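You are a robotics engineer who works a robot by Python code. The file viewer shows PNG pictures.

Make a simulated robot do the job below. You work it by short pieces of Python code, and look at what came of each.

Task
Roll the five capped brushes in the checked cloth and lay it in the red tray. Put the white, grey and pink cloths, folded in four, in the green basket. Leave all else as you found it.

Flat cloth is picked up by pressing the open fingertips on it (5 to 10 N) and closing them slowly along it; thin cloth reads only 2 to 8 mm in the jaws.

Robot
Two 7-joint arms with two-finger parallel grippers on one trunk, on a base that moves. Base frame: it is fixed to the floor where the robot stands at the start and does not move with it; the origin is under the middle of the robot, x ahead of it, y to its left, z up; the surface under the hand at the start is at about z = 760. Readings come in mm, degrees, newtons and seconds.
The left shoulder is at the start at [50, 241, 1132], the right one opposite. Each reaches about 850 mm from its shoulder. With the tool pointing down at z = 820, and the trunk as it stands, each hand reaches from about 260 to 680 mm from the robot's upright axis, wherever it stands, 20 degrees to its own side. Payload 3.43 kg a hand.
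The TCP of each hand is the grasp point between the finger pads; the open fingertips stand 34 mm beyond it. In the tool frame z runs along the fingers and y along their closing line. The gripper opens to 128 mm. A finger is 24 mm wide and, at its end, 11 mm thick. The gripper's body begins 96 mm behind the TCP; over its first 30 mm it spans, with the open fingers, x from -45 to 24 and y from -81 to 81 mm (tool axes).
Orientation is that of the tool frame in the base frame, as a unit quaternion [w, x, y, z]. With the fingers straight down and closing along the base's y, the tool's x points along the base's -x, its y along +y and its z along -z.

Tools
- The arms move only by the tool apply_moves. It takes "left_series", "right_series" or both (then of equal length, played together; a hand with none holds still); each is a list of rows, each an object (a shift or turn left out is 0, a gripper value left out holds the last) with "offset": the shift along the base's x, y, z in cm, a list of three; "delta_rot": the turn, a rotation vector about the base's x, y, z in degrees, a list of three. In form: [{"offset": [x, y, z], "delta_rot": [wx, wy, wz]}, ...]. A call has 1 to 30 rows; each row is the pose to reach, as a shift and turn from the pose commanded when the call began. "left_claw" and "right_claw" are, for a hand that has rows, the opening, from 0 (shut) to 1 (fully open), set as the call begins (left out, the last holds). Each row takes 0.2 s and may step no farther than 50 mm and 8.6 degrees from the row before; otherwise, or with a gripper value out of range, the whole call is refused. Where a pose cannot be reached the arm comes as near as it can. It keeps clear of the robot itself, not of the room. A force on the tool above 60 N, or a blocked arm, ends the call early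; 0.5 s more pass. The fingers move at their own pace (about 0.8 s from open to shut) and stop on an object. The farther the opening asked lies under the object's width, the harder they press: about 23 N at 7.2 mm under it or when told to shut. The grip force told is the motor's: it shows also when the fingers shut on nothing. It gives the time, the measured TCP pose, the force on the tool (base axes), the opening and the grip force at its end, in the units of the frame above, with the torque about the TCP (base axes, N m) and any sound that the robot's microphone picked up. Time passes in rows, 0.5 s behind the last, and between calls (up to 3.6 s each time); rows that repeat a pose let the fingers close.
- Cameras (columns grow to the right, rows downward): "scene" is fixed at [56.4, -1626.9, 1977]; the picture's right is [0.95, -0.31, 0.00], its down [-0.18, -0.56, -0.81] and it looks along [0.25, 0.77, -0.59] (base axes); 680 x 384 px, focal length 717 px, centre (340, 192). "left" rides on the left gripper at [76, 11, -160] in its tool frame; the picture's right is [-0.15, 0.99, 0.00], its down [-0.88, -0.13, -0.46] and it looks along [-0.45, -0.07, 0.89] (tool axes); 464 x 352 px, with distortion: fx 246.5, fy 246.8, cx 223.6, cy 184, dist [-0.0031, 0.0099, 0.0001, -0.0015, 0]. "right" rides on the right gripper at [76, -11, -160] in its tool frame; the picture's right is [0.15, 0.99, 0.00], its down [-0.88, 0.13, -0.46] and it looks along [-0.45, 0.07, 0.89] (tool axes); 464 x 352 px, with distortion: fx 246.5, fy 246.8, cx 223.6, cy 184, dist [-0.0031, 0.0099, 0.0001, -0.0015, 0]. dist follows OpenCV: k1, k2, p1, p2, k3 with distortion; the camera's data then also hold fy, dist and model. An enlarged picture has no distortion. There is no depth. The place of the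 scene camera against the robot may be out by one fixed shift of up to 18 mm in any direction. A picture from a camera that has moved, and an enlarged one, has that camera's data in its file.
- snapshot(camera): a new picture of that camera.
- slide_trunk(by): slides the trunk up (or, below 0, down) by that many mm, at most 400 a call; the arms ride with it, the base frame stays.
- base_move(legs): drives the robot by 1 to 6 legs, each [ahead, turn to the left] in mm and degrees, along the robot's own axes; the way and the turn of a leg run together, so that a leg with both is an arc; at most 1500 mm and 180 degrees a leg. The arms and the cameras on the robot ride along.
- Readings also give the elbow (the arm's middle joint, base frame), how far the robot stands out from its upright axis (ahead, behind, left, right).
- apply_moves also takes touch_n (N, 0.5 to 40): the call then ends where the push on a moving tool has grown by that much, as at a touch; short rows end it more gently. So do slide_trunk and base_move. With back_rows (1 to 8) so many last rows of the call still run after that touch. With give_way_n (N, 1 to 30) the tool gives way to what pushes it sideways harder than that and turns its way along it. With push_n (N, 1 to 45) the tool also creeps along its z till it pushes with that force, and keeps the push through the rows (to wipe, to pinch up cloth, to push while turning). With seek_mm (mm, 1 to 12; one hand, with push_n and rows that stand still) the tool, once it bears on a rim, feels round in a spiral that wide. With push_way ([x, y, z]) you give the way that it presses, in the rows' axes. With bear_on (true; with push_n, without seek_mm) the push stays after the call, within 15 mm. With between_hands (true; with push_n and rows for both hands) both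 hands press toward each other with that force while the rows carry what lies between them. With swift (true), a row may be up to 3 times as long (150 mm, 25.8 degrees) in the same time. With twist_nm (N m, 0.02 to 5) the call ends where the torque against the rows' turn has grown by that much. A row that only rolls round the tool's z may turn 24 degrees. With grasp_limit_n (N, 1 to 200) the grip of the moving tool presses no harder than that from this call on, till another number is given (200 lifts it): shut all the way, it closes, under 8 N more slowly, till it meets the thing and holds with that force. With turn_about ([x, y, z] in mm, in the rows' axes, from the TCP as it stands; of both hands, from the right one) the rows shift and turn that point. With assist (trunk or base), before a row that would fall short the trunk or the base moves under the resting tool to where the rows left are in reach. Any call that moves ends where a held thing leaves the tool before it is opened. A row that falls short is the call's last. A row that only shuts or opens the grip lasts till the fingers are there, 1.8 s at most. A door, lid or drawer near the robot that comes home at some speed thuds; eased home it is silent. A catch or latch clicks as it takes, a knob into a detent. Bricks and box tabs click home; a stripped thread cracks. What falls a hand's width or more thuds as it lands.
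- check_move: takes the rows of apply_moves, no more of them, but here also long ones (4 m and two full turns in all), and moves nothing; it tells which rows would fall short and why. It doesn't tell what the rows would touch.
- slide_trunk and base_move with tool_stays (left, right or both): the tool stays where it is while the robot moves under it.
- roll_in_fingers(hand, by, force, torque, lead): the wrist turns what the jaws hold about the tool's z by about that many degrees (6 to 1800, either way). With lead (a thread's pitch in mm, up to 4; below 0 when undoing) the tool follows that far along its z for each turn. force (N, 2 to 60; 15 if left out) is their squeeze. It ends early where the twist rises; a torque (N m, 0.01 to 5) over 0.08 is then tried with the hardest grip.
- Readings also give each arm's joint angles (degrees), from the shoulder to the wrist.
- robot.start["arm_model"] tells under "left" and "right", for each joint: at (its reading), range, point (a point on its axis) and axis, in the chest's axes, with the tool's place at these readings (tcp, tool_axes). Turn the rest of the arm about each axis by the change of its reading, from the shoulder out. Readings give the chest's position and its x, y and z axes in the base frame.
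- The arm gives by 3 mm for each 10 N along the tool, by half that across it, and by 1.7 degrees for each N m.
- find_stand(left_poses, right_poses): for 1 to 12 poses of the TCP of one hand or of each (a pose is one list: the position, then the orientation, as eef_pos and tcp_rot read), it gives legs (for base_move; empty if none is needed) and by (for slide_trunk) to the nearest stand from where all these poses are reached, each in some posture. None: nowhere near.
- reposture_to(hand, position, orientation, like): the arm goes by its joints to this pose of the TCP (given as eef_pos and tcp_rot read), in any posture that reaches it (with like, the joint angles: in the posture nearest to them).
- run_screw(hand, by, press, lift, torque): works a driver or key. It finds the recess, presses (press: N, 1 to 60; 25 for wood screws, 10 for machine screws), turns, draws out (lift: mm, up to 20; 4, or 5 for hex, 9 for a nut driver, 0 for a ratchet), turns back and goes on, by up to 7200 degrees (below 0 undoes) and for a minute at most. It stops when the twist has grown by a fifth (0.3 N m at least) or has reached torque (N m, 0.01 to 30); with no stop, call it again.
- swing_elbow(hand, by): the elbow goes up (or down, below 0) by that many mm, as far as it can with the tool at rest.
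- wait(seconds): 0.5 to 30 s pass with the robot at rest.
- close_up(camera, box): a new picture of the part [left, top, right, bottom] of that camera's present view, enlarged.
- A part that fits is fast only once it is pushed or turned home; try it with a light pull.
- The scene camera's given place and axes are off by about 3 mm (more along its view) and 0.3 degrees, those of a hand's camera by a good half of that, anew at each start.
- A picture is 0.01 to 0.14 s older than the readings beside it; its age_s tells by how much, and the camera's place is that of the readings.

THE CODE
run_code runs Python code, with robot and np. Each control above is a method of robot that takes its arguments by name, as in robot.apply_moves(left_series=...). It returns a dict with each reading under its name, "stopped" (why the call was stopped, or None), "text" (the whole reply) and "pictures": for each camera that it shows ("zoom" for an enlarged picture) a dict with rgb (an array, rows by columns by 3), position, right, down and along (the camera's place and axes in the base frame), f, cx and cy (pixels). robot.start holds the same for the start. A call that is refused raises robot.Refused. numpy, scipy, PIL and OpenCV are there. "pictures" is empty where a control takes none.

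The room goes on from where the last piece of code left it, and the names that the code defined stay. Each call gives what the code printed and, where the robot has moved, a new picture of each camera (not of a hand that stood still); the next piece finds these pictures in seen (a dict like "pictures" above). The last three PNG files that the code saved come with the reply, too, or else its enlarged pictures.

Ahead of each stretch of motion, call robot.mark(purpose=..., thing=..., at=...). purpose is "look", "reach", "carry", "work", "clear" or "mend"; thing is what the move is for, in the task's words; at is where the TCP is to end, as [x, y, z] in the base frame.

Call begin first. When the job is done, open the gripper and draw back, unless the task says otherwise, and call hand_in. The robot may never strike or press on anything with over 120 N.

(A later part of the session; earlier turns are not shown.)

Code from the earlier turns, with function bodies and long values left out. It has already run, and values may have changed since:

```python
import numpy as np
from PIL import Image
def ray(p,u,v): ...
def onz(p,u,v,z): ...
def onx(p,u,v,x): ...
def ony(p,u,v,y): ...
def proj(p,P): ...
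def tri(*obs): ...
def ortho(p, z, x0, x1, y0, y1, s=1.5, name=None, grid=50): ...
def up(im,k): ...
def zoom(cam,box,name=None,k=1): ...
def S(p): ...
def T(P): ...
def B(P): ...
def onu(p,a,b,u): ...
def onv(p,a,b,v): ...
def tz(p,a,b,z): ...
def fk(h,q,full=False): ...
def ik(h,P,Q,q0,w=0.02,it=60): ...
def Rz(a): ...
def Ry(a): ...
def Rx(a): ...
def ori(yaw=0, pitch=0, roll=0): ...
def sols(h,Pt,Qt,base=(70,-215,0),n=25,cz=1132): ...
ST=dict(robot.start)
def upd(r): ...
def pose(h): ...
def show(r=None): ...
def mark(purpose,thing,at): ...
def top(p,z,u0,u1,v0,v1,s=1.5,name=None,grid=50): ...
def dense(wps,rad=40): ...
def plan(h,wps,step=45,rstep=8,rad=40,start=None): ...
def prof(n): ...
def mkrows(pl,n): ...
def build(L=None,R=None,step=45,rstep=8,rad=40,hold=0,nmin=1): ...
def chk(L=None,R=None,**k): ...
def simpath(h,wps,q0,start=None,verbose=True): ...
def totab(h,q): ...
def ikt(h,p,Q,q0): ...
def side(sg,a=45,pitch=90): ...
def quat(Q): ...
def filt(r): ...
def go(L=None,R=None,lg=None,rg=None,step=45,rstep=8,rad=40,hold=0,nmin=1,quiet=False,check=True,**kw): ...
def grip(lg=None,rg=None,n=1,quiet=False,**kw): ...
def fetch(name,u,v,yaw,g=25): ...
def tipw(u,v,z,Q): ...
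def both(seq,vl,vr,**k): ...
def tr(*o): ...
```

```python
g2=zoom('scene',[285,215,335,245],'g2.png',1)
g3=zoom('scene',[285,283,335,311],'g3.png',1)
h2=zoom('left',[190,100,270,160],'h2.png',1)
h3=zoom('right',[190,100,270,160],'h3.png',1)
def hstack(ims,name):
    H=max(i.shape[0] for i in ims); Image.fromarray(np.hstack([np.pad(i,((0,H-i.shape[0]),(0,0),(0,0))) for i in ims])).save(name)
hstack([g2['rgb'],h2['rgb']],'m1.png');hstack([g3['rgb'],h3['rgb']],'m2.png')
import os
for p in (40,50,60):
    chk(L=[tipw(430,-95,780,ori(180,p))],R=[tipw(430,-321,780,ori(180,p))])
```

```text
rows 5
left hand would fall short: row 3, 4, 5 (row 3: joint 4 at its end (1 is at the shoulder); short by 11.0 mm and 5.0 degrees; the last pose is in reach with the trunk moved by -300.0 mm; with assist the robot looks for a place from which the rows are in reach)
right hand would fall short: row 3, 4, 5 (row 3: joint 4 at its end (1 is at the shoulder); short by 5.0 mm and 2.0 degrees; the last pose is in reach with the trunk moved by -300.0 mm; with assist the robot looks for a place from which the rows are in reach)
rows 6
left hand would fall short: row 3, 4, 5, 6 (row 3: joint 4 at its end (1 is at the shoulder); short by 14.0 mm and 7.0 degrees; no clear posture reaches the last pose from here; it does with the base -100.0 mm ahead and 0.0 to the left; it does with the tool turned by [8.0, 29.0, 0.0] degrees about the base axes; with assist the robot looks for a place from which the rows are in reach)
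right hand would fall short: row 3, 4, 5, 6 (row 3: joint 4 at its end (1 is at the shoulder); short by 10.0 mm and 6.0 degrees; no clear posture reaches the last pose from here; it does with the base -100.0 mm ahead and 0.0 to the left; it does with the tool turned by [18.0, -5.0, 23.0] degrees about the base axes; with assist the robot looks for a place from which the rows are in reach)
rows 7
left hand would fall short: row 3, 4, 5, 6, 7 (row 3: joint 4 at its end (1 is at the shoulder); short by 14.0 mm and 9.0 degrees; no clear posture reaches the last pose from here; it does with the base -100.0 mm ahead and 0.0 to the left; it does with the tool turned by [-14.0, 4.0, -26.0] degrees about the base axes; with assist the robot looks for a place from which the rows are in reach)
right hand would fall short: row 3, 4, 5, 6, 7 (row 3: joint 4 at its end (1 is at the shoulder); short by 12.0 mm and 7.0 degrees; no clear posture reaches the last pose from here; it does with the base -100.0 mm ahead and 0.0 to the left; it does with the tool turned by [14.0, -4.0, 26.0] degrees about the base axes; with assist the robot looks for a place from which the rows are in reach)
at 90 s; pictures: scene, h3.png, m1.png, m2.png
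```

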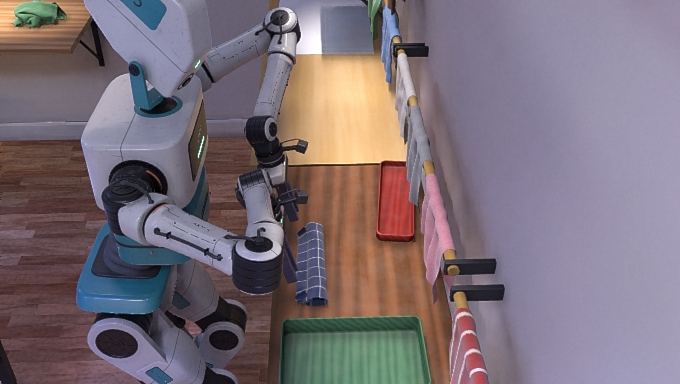

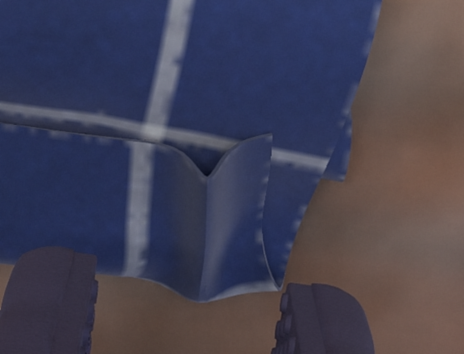

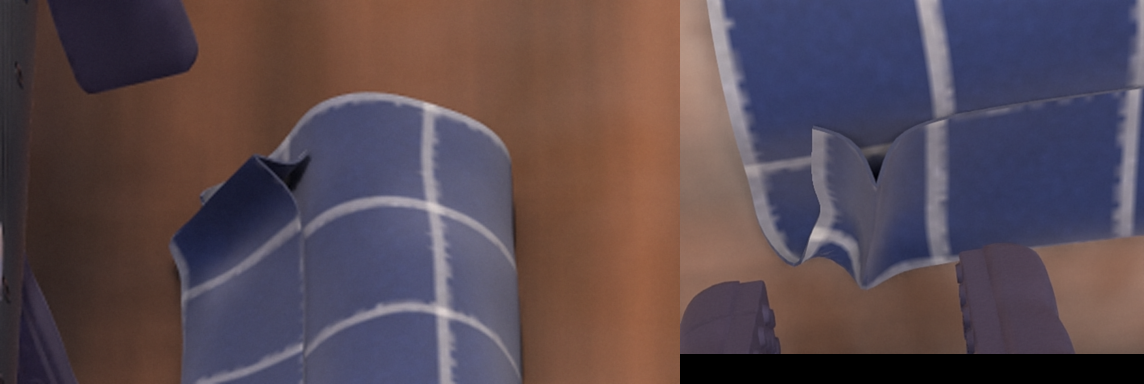

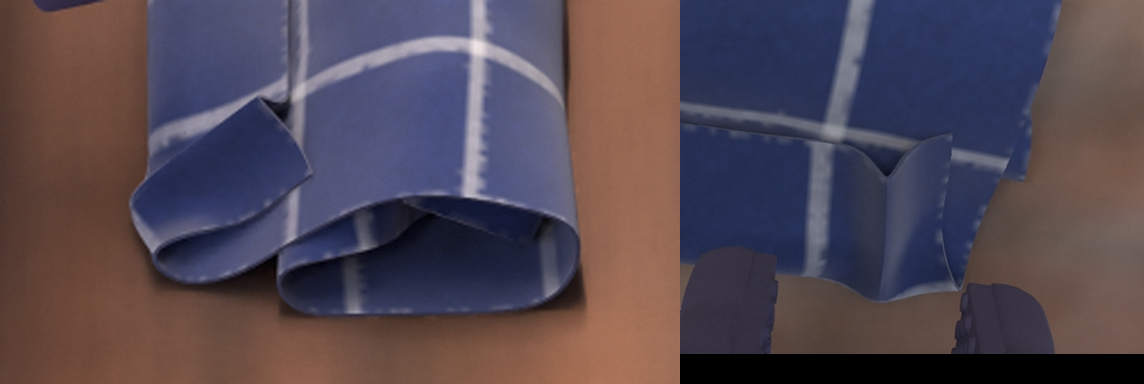

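```python
def tr1(*o):
    X,e=tri(*o); return T(X),e
print('L crest top',tr1((S(g2),256,156),(h2,876-680,188)),'L crest low',tr1((S(g2),170,243),(h2,864-680,286)),'L edge',tr1((S(g2),302,228),(h2,938-680,119)))
print('R crest top',tr1((S(g3),260,97),(h3,207,177)),'R crest low',tr1((S(g3),130,203),(h3,200,300)),'R corner',tr1((S(g3),312,174),(h3,271,134)))
print('roll end',tz(S(g3),277,290,768),tz(S(g3),580,265,768))
```

```text
L crest top (array([460.3, -96. , 793. ]), [1.3, 1.3]) L crest low (array([442.1, -90. , 765.3]), [1.8, 1.8]) L edge (array([ 469.8, -107.8,  783.4]), [1.7, 1.7])
R crest top (array([ 462.6, -321.1,  783. ]), [0.9, 0.9]) R crest low (array([ 439.3, -323.9,  760.6]), [1.1, 1.1]) R corner (array([ 471.6, -331.8,  774.5]), [1.0, 1.0])
roll end [ 464.4 -353.5  768. ] [ 516.9 -349.2  768. ]
at 90 s; pictures: none, as the robot has not moved
```

```python
mark('mend','checked cloth hem',(475,-95,801))
L=[tipw(u,-94.5,z,ori(180,p)) for u,z,p in[(468,808,-45),(449,780,-48)]]
R=[tipw(u,-321.5,z,ori(180,p)) for u,z,p in[(468,807,-45),(449,779,-48)]]
go(L=L,R=R,step=25,rad=15)
g2=zoom('scene',[285,215,335,245],'g2.png',1)
g3=zoom('scene',[285,283,335,311],'g3.png',1)
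h2=zoom('left',[180,110,270,180],'h2.png',1)
h3=zoom('right',[180,110,270,180],'h3.png',1)
hstack([g2['rgb'],h2['rgb']],'m1.png');hstack([g3['rgb'],h3['rgb']],'m2.png')
```

```text
t 92.3 stopped: None
left [473.9 -94.2 803.1] z [-0.74, -0.0, -0.67] x [0.67, 0.0, -0.74] gap 25.8 grip 0.1 F [-0.5  1.1  0.8] q [84, 15, -115, 63, -48, 98, 43]
right [ 473.8 -321.3  802. ] z [-0.74, -0.0, -0.67] x [0.67, 0.01, -0.74] gap 25.8 grip 0.0 F [ 2.   0.4 -0.9] q [76, 14, -98, 59, -63, 107, 45]
at 92 s; pictures: scene, right, left, h3.png, m1.png, m2.png
```

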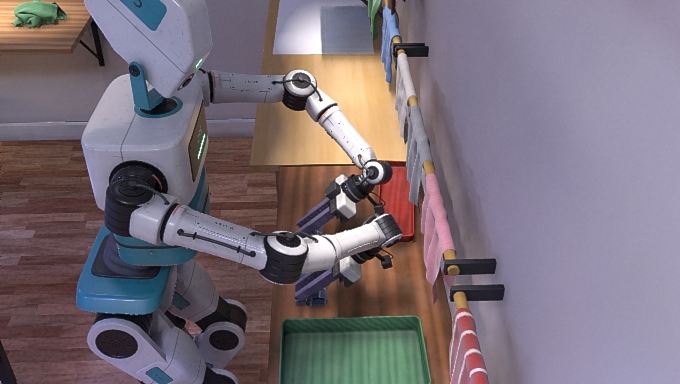

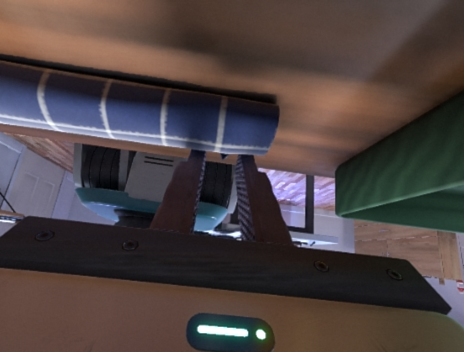

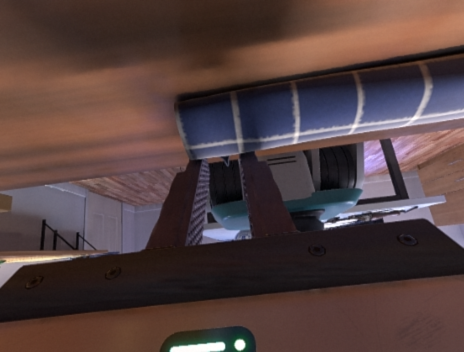

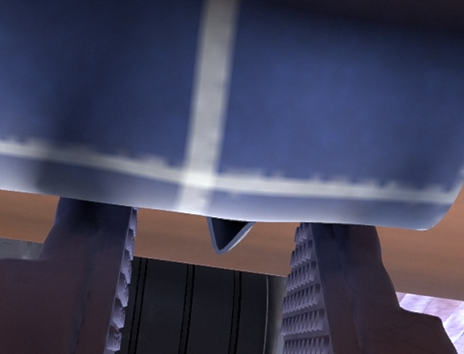

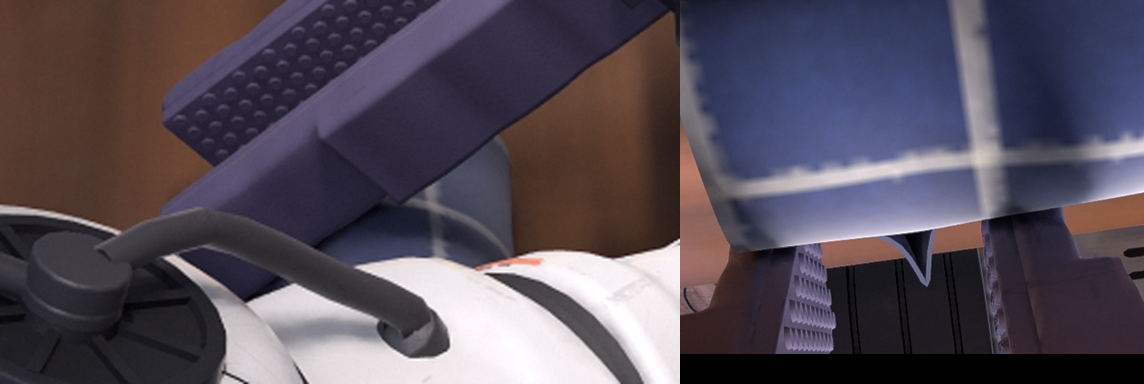

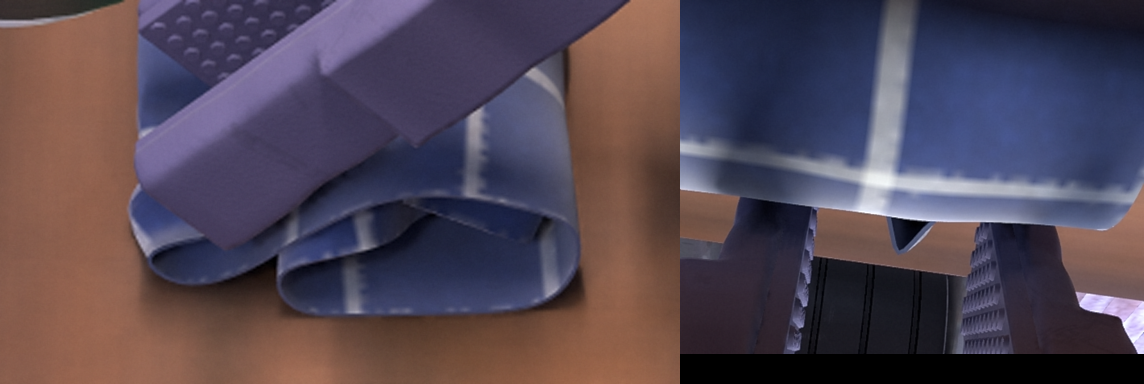

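```python
grip(lg=0,rg=0,n=2)
mark('mend','checked cloth hem',(422,-93,805))
both([(445,783,-20),(440,780,5),(437,775,30)],-92.5,-323,step=10,rstep=7,rad=3)
g3=zoom('scene',[275,250,345,315],'g3.png',1)
h2=zoom('left',[150,30,464,230],'h2.png',2)
```

```text
t 93.6 stopped: None
left [473.8 -94.4 803. ] z [-0.74, 0.0, -0.67] x [0.67, 0.0, -0.74] gap 1.9 grip 18.7 F [-0.4  1.   0.9] q [84, 15, -115, 63, -48, 98, 43]
right [ 473.8 -321.6  801.8] z [-0.74, -0.0, -0.67] x [0.67, 0.01, -0.74] gap 1.9 grip 23.3 F [ 2.   0.8 -0.6] q [76, 14, -98, 59, -63, 107, 45]
t 96.7 stopped: None
left [420.4 -92.9 804.6] z [0.5, -0.0, -0.86] x [0.86, -0.0, 0.5] gap 1.9 grip 19.5 F [-0.3 -2.9 -0.4] q [100, 18, -133, 143, -141, 81, 138]
right [ 420.2 -322.5  804.4] z [0.5, -0.0, -0.87] x [0.87, -0.0, 0.5] gap 1.5 grip 23.3 F [-0.   2.3  1.9] q [82, 31, -116, 142, -146, 91, 117]
at 97 s; pictures: scene, right, left, g3.png, h2.png
```

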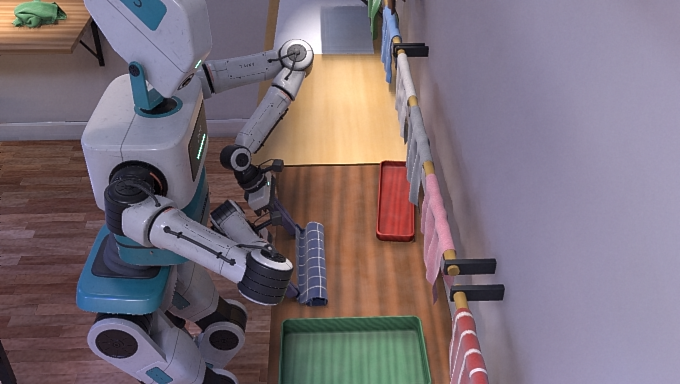

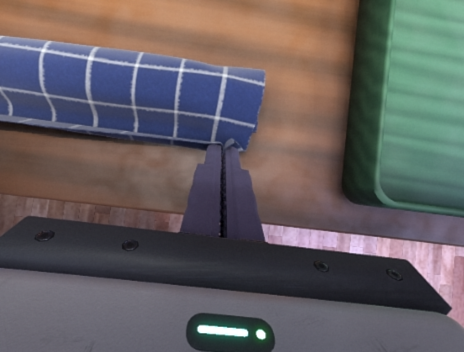

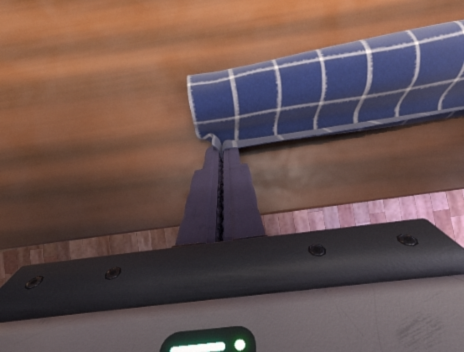

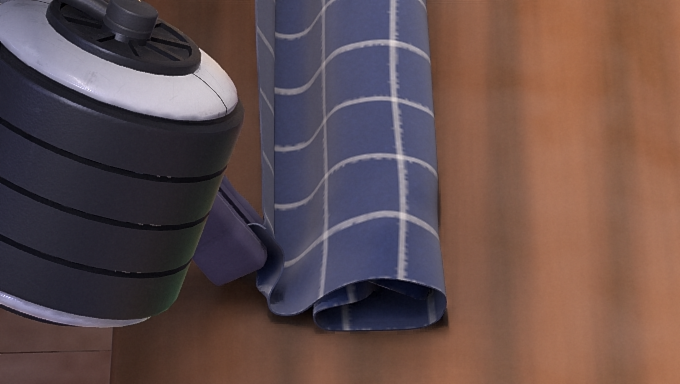

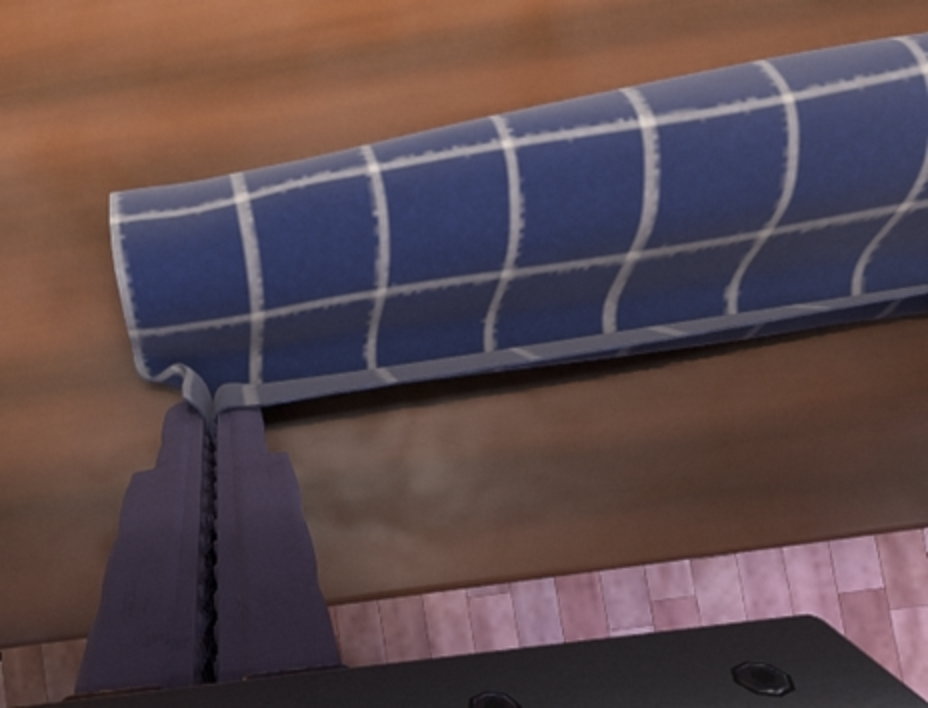

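```python
both([(426,771,27)],-92.5,-323,step=6,quiet=True)
g3=zoom('scene',[275,250,345,315],'g3.png',1)
grip(lg=26,rg=26,n=1,quiet=True)
mark('mend','checked cloth hem',(440,-110,850))
go(L=[tipw(418,-92.5,790,ori(180,22)),tipw(440,-110,815,ori(180,0))],R=[tipw(418,-323,790,ori(180,22)),tipw(440,-310,815,ori(180,0))],step=22,rad=15)
g2=zoom('scene',[275,220,385,315],'g2.png',2)
h2=zoom('left',[150,30,464,230],'h2.png',2)
```

```text
t 100.0 stopped: None
left [ 439.9 -110.5  848.9] z [0.0, 0.0, -1.0] x [1.0, 0.0, 0.0] gap 25.8 grip 0.1 F [-1.   1.1 -0.5] q [110, 28, -120, 123, -86, 63, 91]
right [ 440.5 -309.4  849.3] z [-0.01, 0.0, -1.0] x [1.0, 0.0, -0.01] gap 25.8 grip 0.0 F [-0.4 -1.1  0.8] q [90, 33, -100, 121, -94, 81, 86]
at 100 s; pictures: scene, right, left, g3.png, g2.png, h2.png
```

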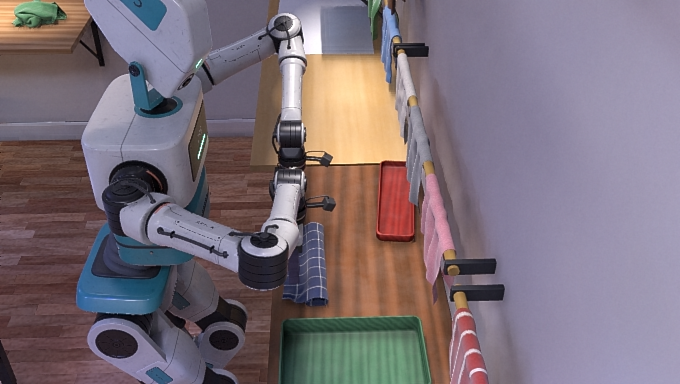

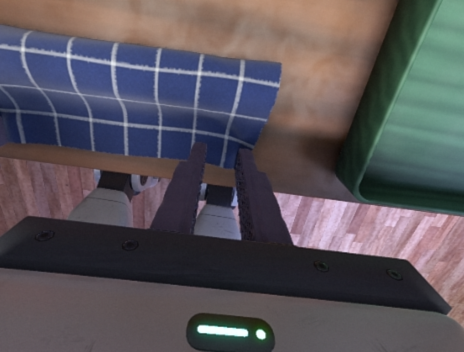

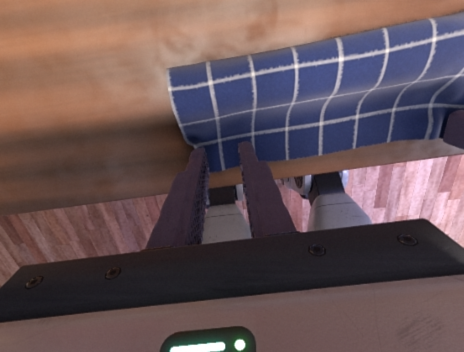

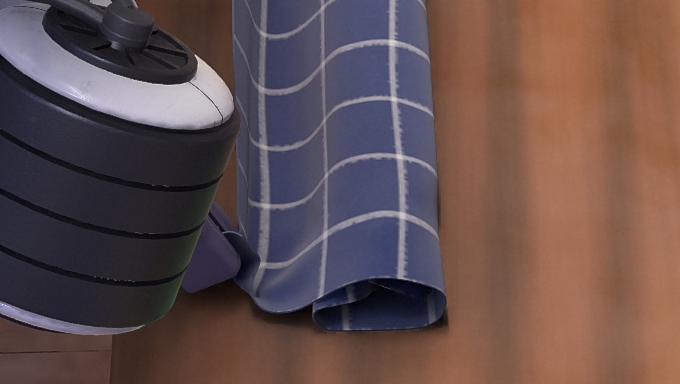

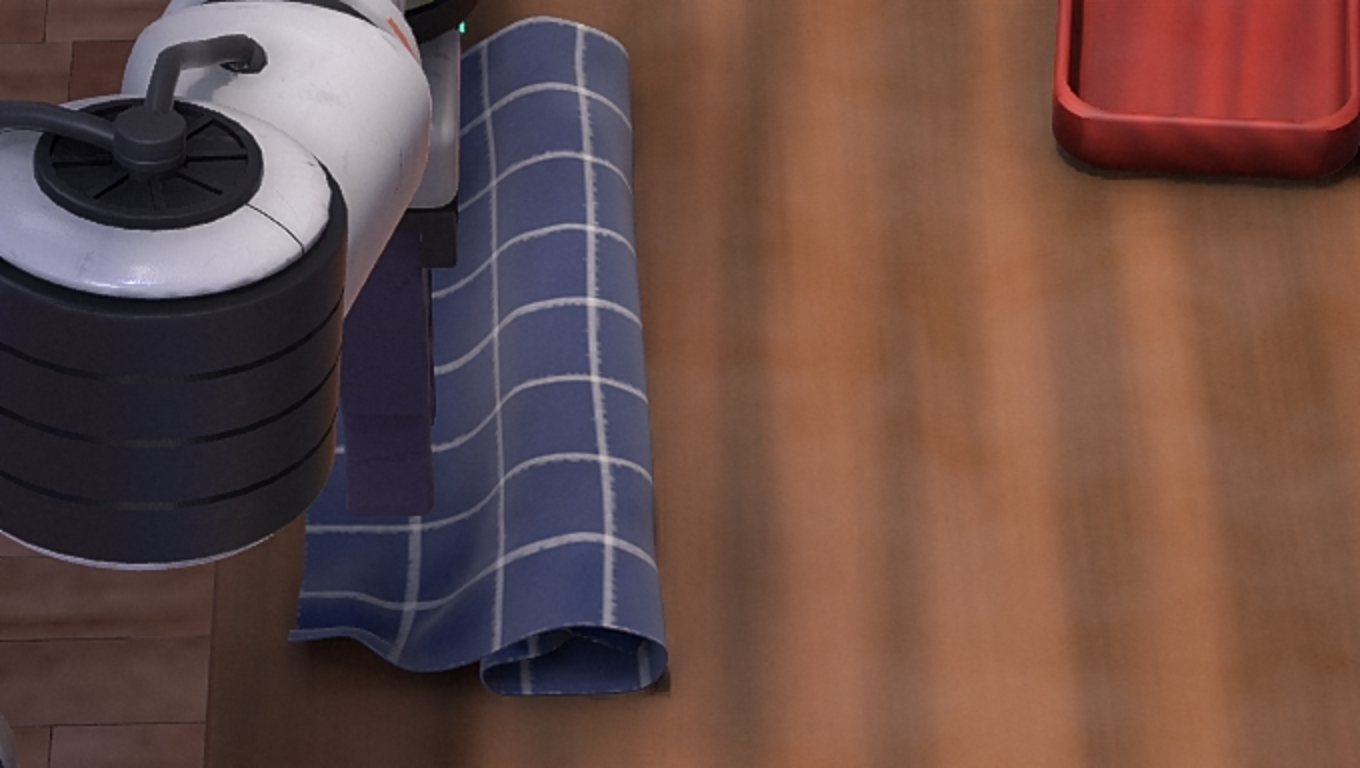

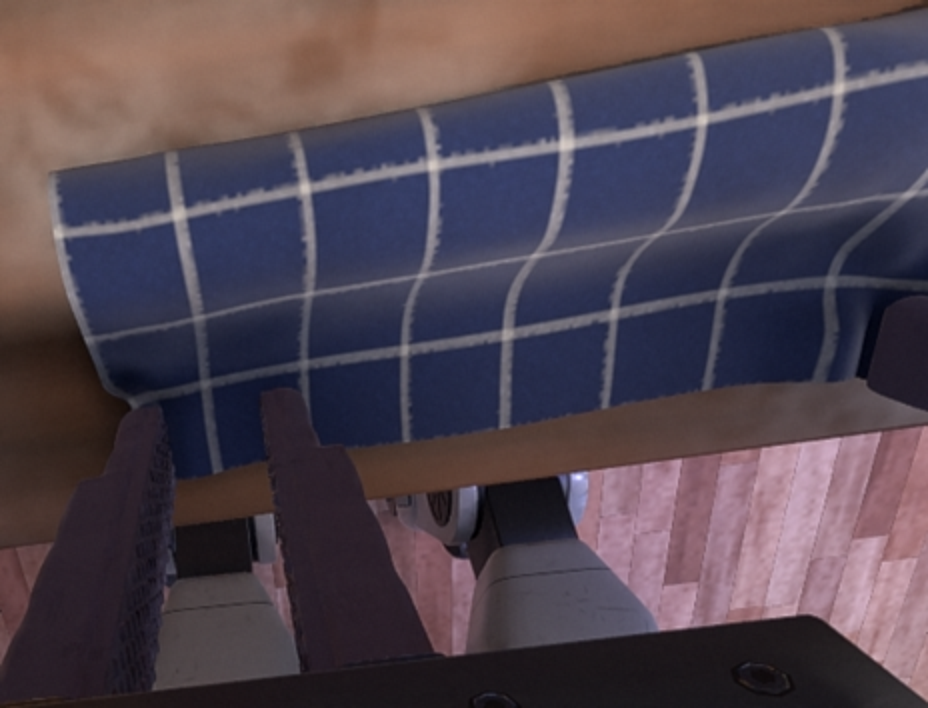

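```python
h1=zoom('scene',[360,150,440,250],'h1.png',2)
print('roll',tz(S(g2),481/2,680/2,768),tz(S(g2),667/2,650/2,770),tz(S(g2),630/2,60/2,775),tz(h2,53/2,175/2,778))
```

```text
roll [ 464.4 -353.2  768. ] [ 518.8 -344.8  770. ] [512.5 -76.7 775. ] [514.5 -72.6 778. ]
at 100 s; pictures: h1.png
```

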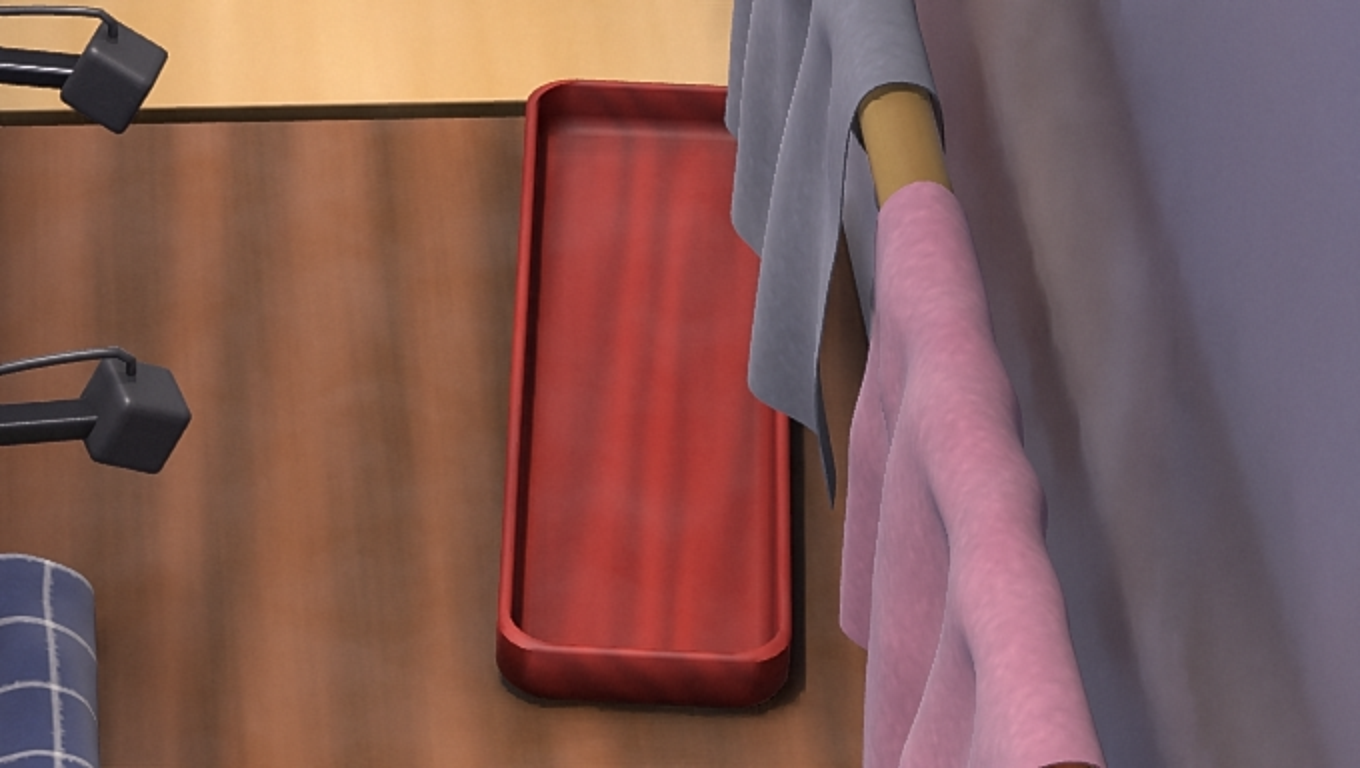

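```python
for x,y in((499,620),(526,110),(791,620),(790,430),(640,655),(640,82)): print(tz(S(h1),x/2,y/2,783))
Lw=[((470,-150,860),ori(225)),((495,-211,835),ori(270)),((495,-211,798),ori(270))]
Rw=[((430,-400,890),ori(180)),((420,-450,890),ori(180))]
chk(L=Lw,R=Rw)
def rollw(u,v,z,Q): return (np.array([u,v,z],float)-20*Q[:,2],Q)   # roll centre lies 20 mm beyond the TCP
q=simpath('left',[pose('left')]+Lw+[((495,-211,880),ori(270)),((520,-40,880),ori(180)),rollw(560,50,850,ori(84,15)),rollw(650,50,810,ori(84,30)),rollw(720,50,785,ori(84,30))],ST['left_joint angles'])
```

```text
[ 650.5 -105.2  783. ]
[684.6 206.1 783. ]
[ 750.4 -108.6  783. ]
[762.8  -1.7 783. ]
[ 696.9 -125.5  783. ]
[730.7 224.1 783. ]
rows 14
every row is in reach
   [ 439.9 -110.5  848.9] [  92.   33. -102.  123.  -95.   80.   91.] 0.0 [320. 395.   5.]
   [ 470 -150  860] [  94.   25. -101.  113.  -90.   80.  134.] 0.0 [339. 355.  18.]
   [ 495 -211  835] [  89.   13. -100.   99.  -92.   80.  172.] 5.0 [356. 293.  -9.]
   [ 495 -211  798] [  70.   14.  -86.   97. -109.   92.  172.] 4.9 [ 339.  295. -101.]
   [ 495 -211  880] [  99.   13. -102.  100.  -83.   78.  172.] 4.9 [354. 292.  42.]
   [520 -40 880] [  96.   43. -100.  111.  -88.   83.   69.] 3.7 [288. 440.  20.]
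   [554.8  50.  869.3] [  87.   61.  -94.  119. -107.   78.  -35.] 0.0 [215. 504.  -9.]
   [640.   50.  827.3] [  74.   57.  -89.  110. -129.   66.  -33.] 0.0 [229. 490. -52.]
   [710.   50.  802.3] [  74.   47.  -91.   91. -126.   59.  -41.] 0.0 [267. 455. -60.]
at 100 s; pictures: scene
```

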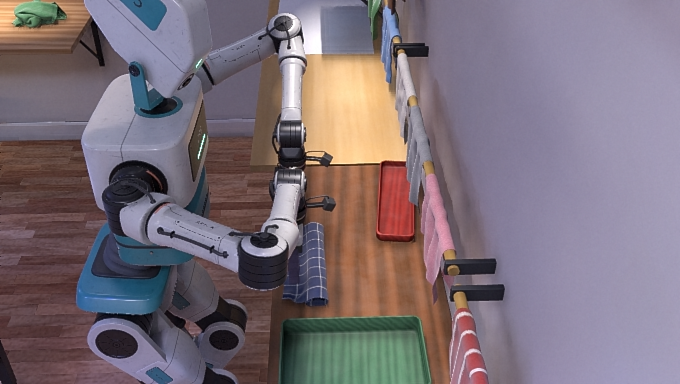

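```python
mark('reach','checked cloth roll',(495,-211,798.5))
Lw[-1]=((495,-211,798.5),ori(270))
go(L=Lw,R=Rw,lg=74,rg=40,rad=25)
grip(lg=0,n=6,grasp_limit_n=7)
g2=zoom('scene',[275,215,385,315],'g2.png',2)
h2=zoom('left',[100,0,364,230],'h2.png',2)
```

```text
t 103.2 stopped: None
left [ 495.  -210.9  798.4] z [0.0, 0.0, -1.0] x [0.01, 1.0, 0.0] gap 73.7 grip 0.1 F [-0.8  0.1  1.3] q [110, 0, -131, 97, -70, 49, 173]
right [ 419.3 -450.9  890.1] z [0.01, 0.01, -1.0] x [1.0, 0.0, 0.01] gap 39.5 grip 0.0 F [-0.2  1.1  1.9] q [97, 64, -99, 133, -90, 86, 67]
t 106.7 stopped: None
left [ 495.1 -210.8  798.8] z [0.0, 0.0, -1.0] x [0.01, 1.0, 0.0] gap 45.2 grip 6.2 F [-0.5  0.7  1.3] q [110, 0, -131, 97, -70, 49, 173]
right [ 419.5 -450.7  890. ] z [0.01, 0.0, -1.0] x [1.0, 0.0, 0.01] gap 39.5 grip 0.0 F [-0.2  1.   1.9] q [97, 64, -99, 133, -90, 86, 67]
at 107 s; pictures: scene, right, left, g2.png, h2.png
```

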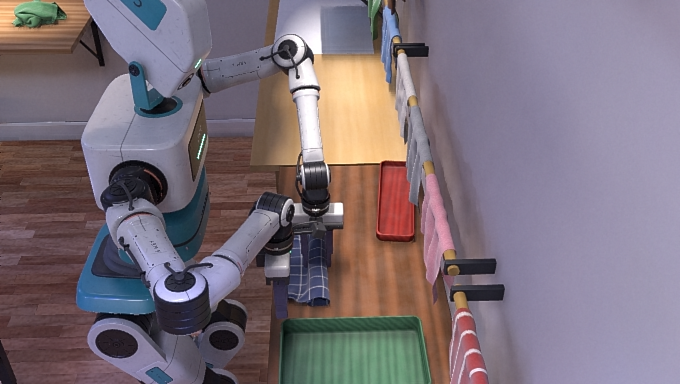

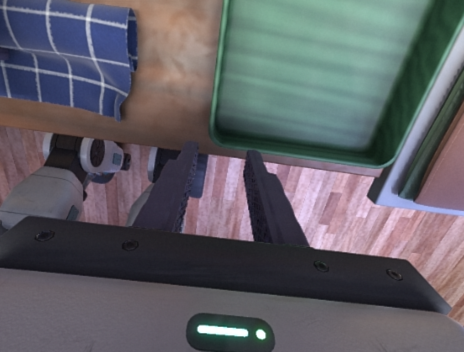

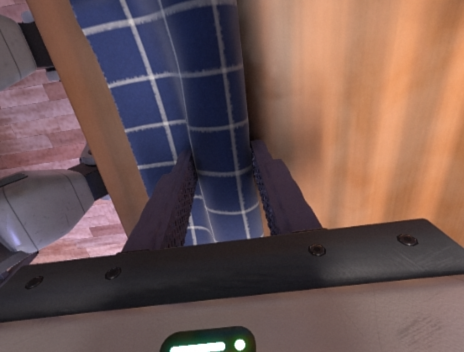

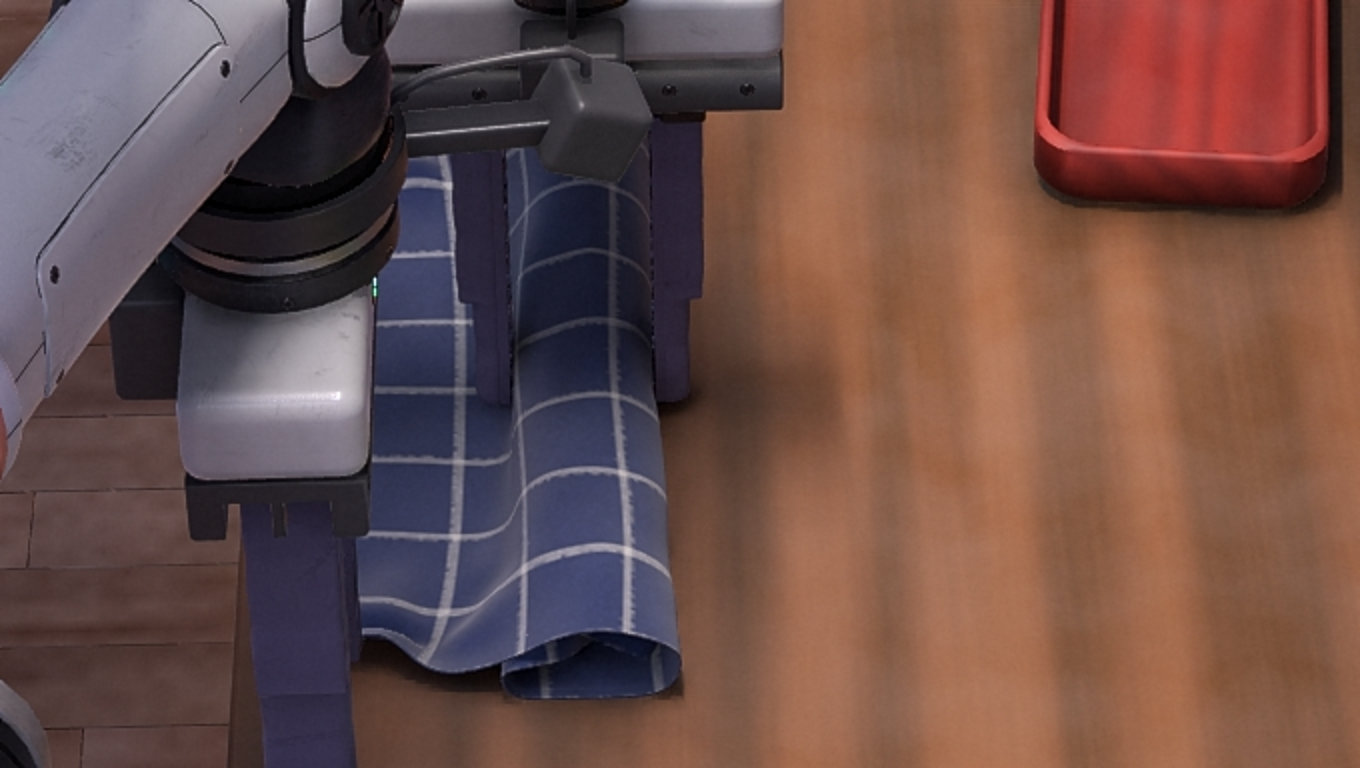

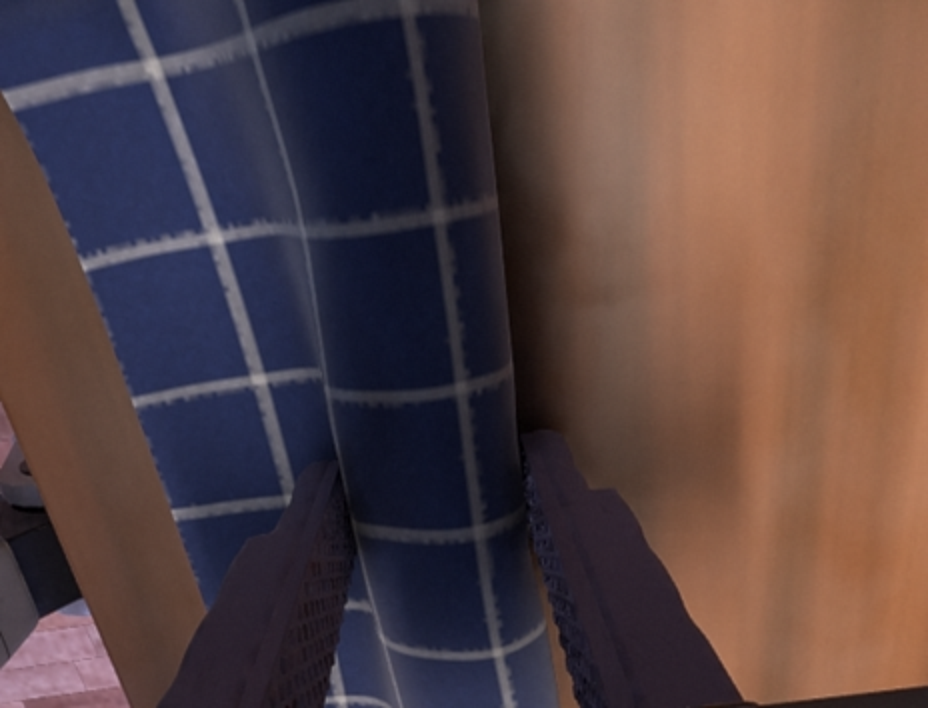

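```python
mark('carry','checked cloth roll',(555,67,868))
go(L=[((495,-211,868),ori(270)),((515,-80,872),ori(180)),((555,67,868),ori(84))],rad=35,step=35,rstep=7.5)
g2=zoom('scene',[275,140,425,250],'g2.png',2)
```

```text
Traceback (most recent call last):
  File "code48", line 3, in <module>
    go(L=[((495,-211,868),ori(270)),((515,-80,872),ori(180)),((555,67,868),ori(84))],rad=35,step=35,rstep=7.5)
    ~~^^^^^^^^^^^^^^^^^^^^^^^^^^^^^^^^^^^^^^^^^^^^^^^^^^^^^^^^^^^^^^^^^^^^^^^^^^^^^^^^^^^^^^^^^^^^^^^^^^^^^^^^
  File "code21", line 10, in go
    if 'every row is in reach' not in t: raise RuntimeError(t)
                                         ^^^^^^^^^^^^^^^^^^^^^
RuntimeError: left hand would fall short: row 27, 28 (row 27: joint 3, 7 at its end (1 is at the shoulder); short by 3.0 mm and 140.0 degrees; another posture of the arm reaches the last pose; with assist the robot looks for a place from which the rows are in reach)
at 107 s; pictures: scene
```

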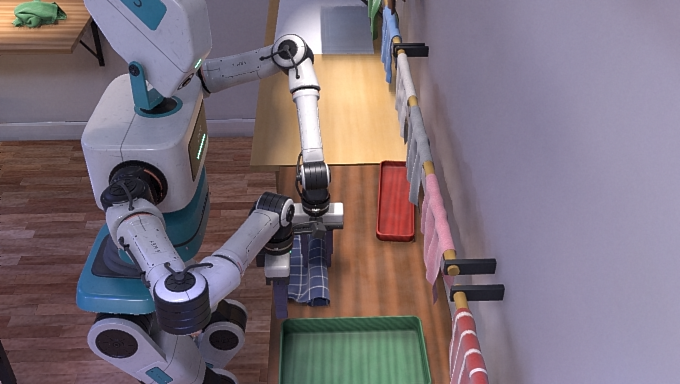

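```python
go(L=[((495,-211,868),ori(270)),((515,-80,872),ori(180)),((548,55,870),ori(105))],rad=35,step=35,rstep=7.5)
g2=zoom('scene',[275,140,425,250],'g2.png',2)
```

```text
t 107.8 stopped: stopped in row 3 (left hand): the held thing left the tool; the commanded pose is now the measured one
left [ 496.6 -199.   861.5] z [-0.0, -0.01, -1.0] x [0.06, 1.0, -0.01] gap 36.9 grip 0.0 F [-0.5 -0.5  0.3] q [117, 6, -126, 101, -65, 55, 166]
right [ 419.5 -450.9  889.7] z [0.01, 0.0, -1.0] x [1.0, 0.0, 0.01] gap 39.5 grip 0.1 F [-0.6  0.9  1.7] q [97, 64, -99, 133, -90, 86, 67]
  > stopped in row 3 (left hand): the held thing left the tool; the commanded pose is now the measured one
at 108 s; pictures: scene, left, g2.png
```

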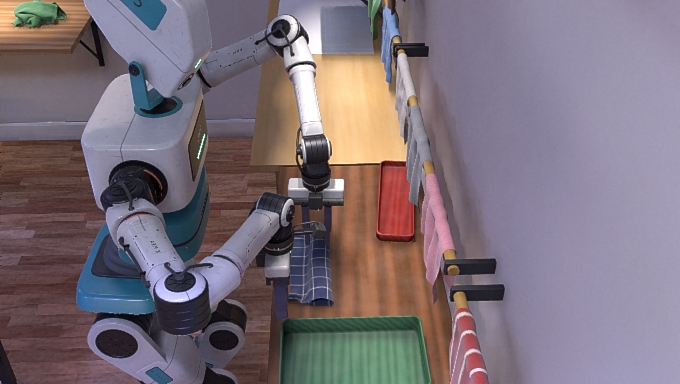

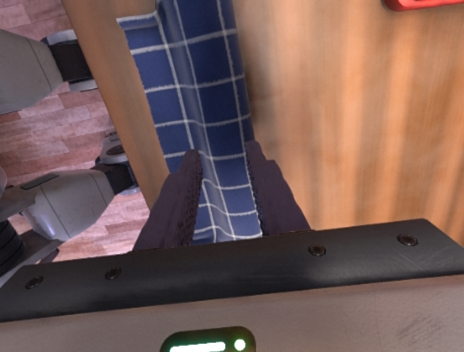

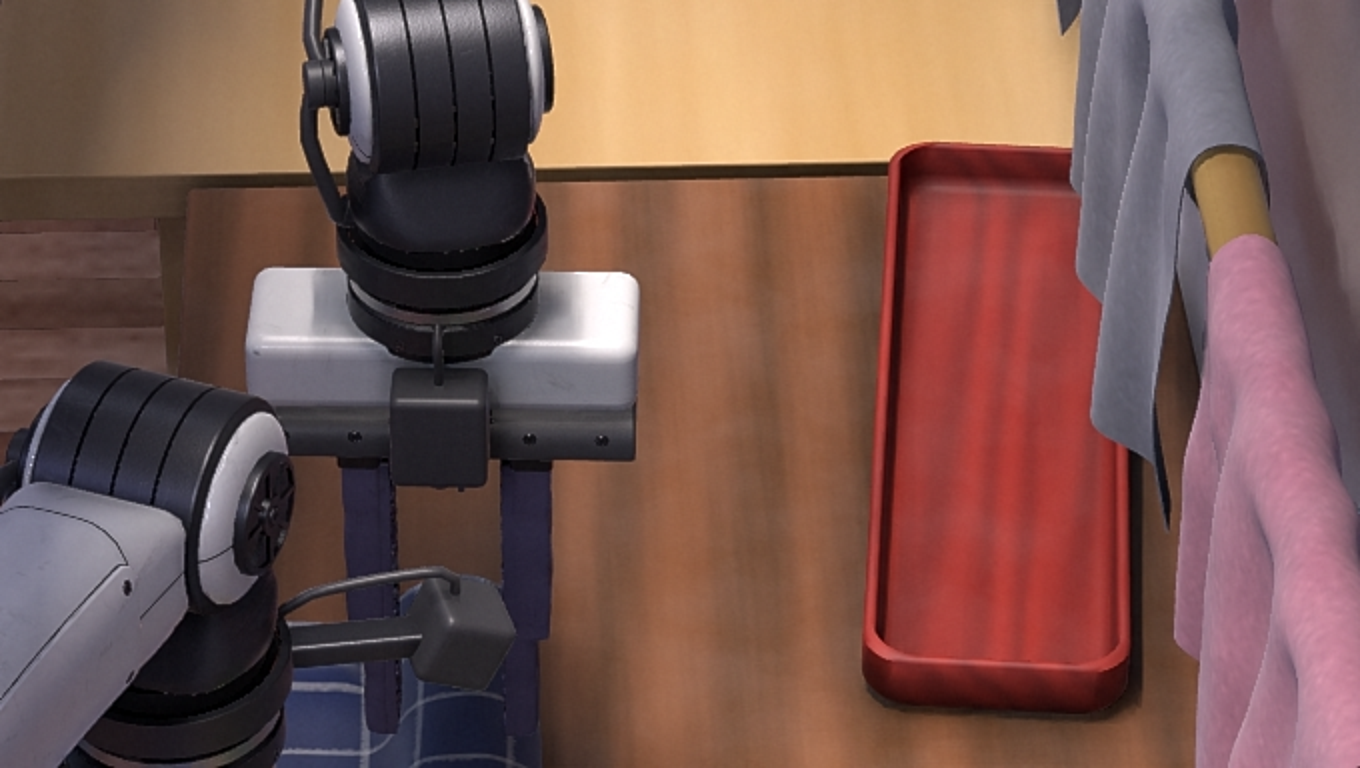

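```python
g3=zoom('scene',[285,270,350,315],'g3.png',2)
h2=zoom('left',[90,0,330,240],'h2.png',2)
h3=zoom('right',[0,0,190,150],'h3.png',2)
```

```text
at 110 s; pictures: g3.png, h2.png, h3.png
```

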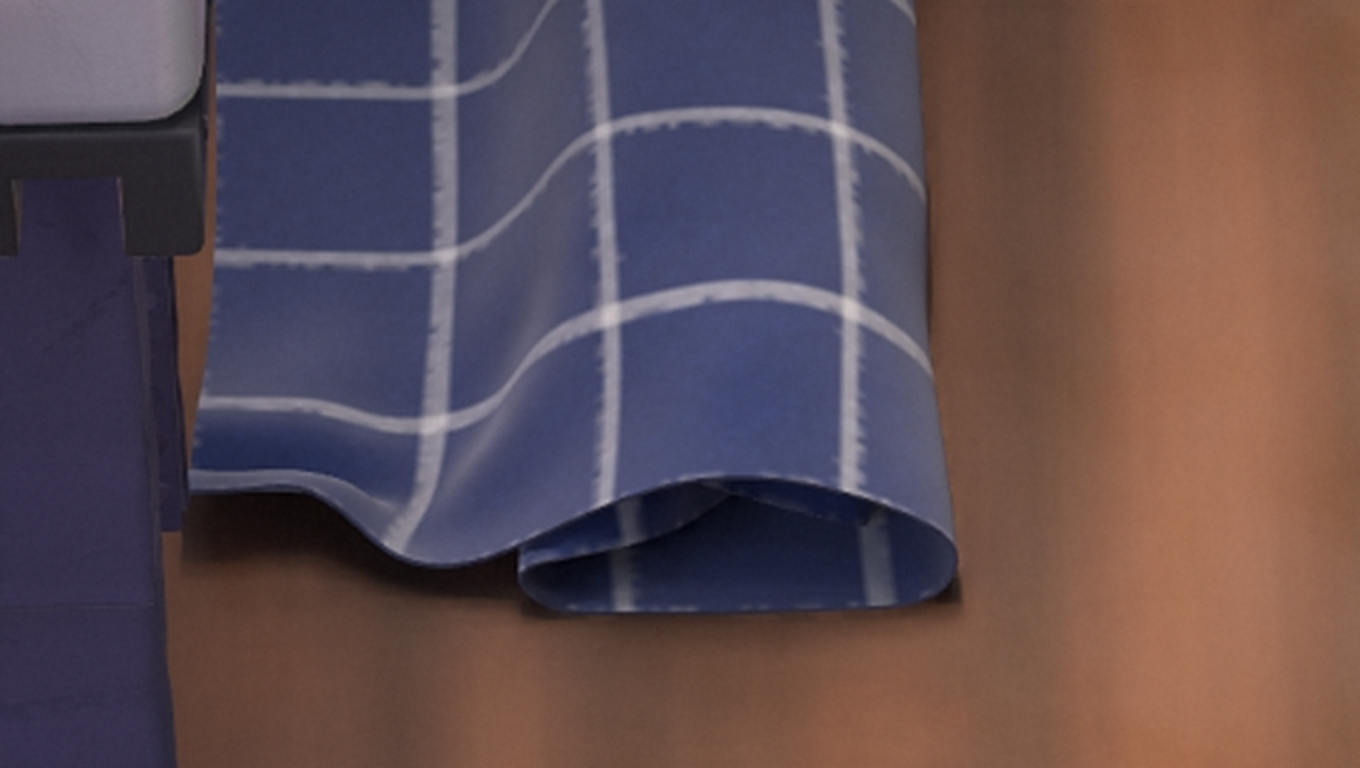

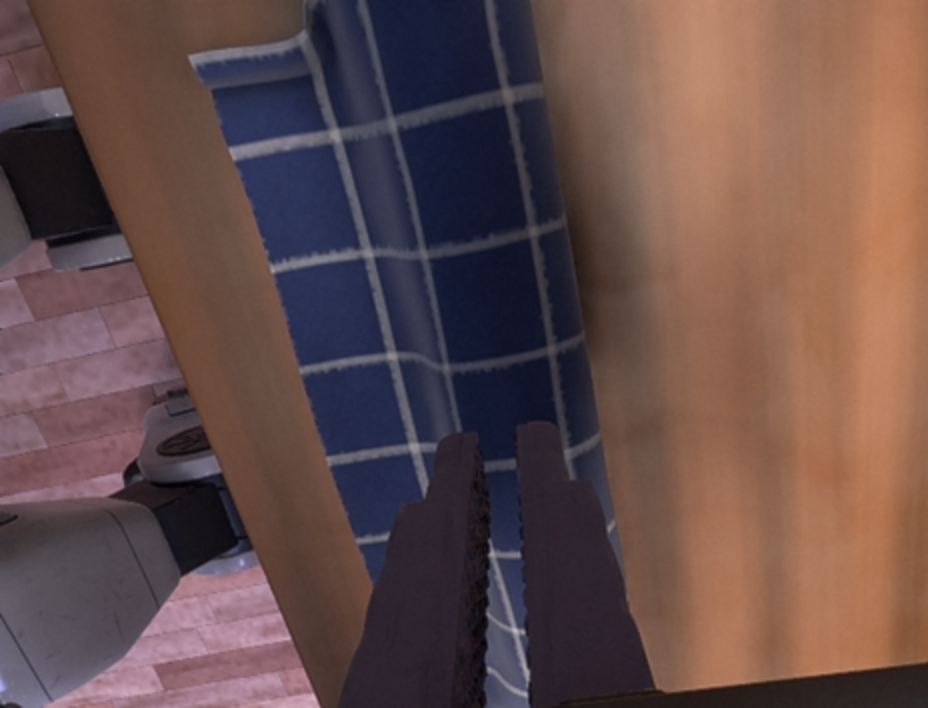

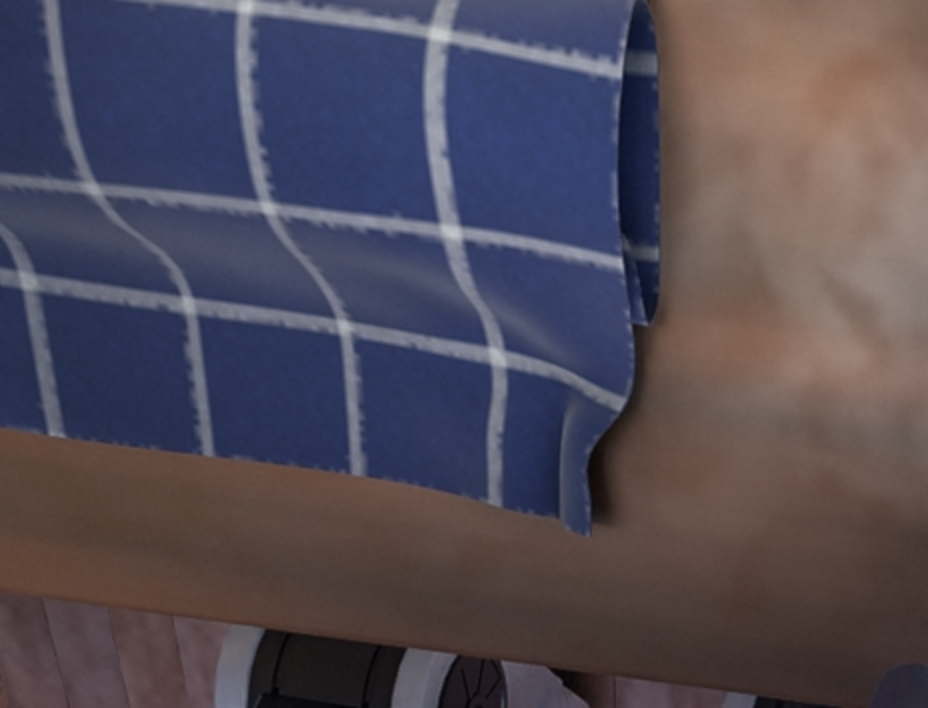

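```python
sg=S(g3)
print('end',tz(sg,520/2,570/2,768),tz(sg,958/2,565/2,768),'front',tz(sg,925/2,150/2,770),tz(sg,916/2,10/2,770))
print('line3',tr((sg,838,128),(h3,250,-5)),'line2',tr((sg,602,132),(h3,270,208)),'line1',tr((sg,443,258),(h3,345,325)))
print('line2b',tr((sg,610,312),(h3,452,233)),'line3b',tr((sg,850,305),(h3,437,35)))
print('left cam: front',tz(h2,570/2,250/2,770),tz(h2,600/2,440/2,770),'line1',tz(h2,395/2,355/2,762),tz(h2,415/2,448/2,762),'line2',tz(h2,447/2,368/2,783),'line3',tz(h2,552/2,350/2,785),'edge',tz(h2,302/2,372/2,761))
```

```text
end [ 470.9 -351.   768. ] [ 531.4 -352.2  768. ] front [ 528.9 -270.8  770. ] [ 528.4 -241.2  770. ]
line3 (array([ 517.4, -279.6,  783.2]), [1.0, 1.0]) line2 (array([ 482.8, -275.1,  779. ]), [0.1, 0.1]) line1 (array([ 459.6, -273. ,  753.1]), [0.3, 0.3])
line2b (array([ 483.8, -311. ,  778.2]), [0.1, 0.1]) line3b (array([ 517.6, -311.3,  778.7]), [0.2, 0.2])
left cam: front [ 529.  -149.8  770. ] [ 529.2 -215.   770. ] line1 [ 463.6 -172.2  762. ] [ 461.6 -207.   762. ] line2 [ 483.  -175.6  783. ] line3 [ 517.5 -176.4  785. ] edge [ 429.2 -171.5  761. ]
at 110 s; pictures: none, as the robot has not moved
```

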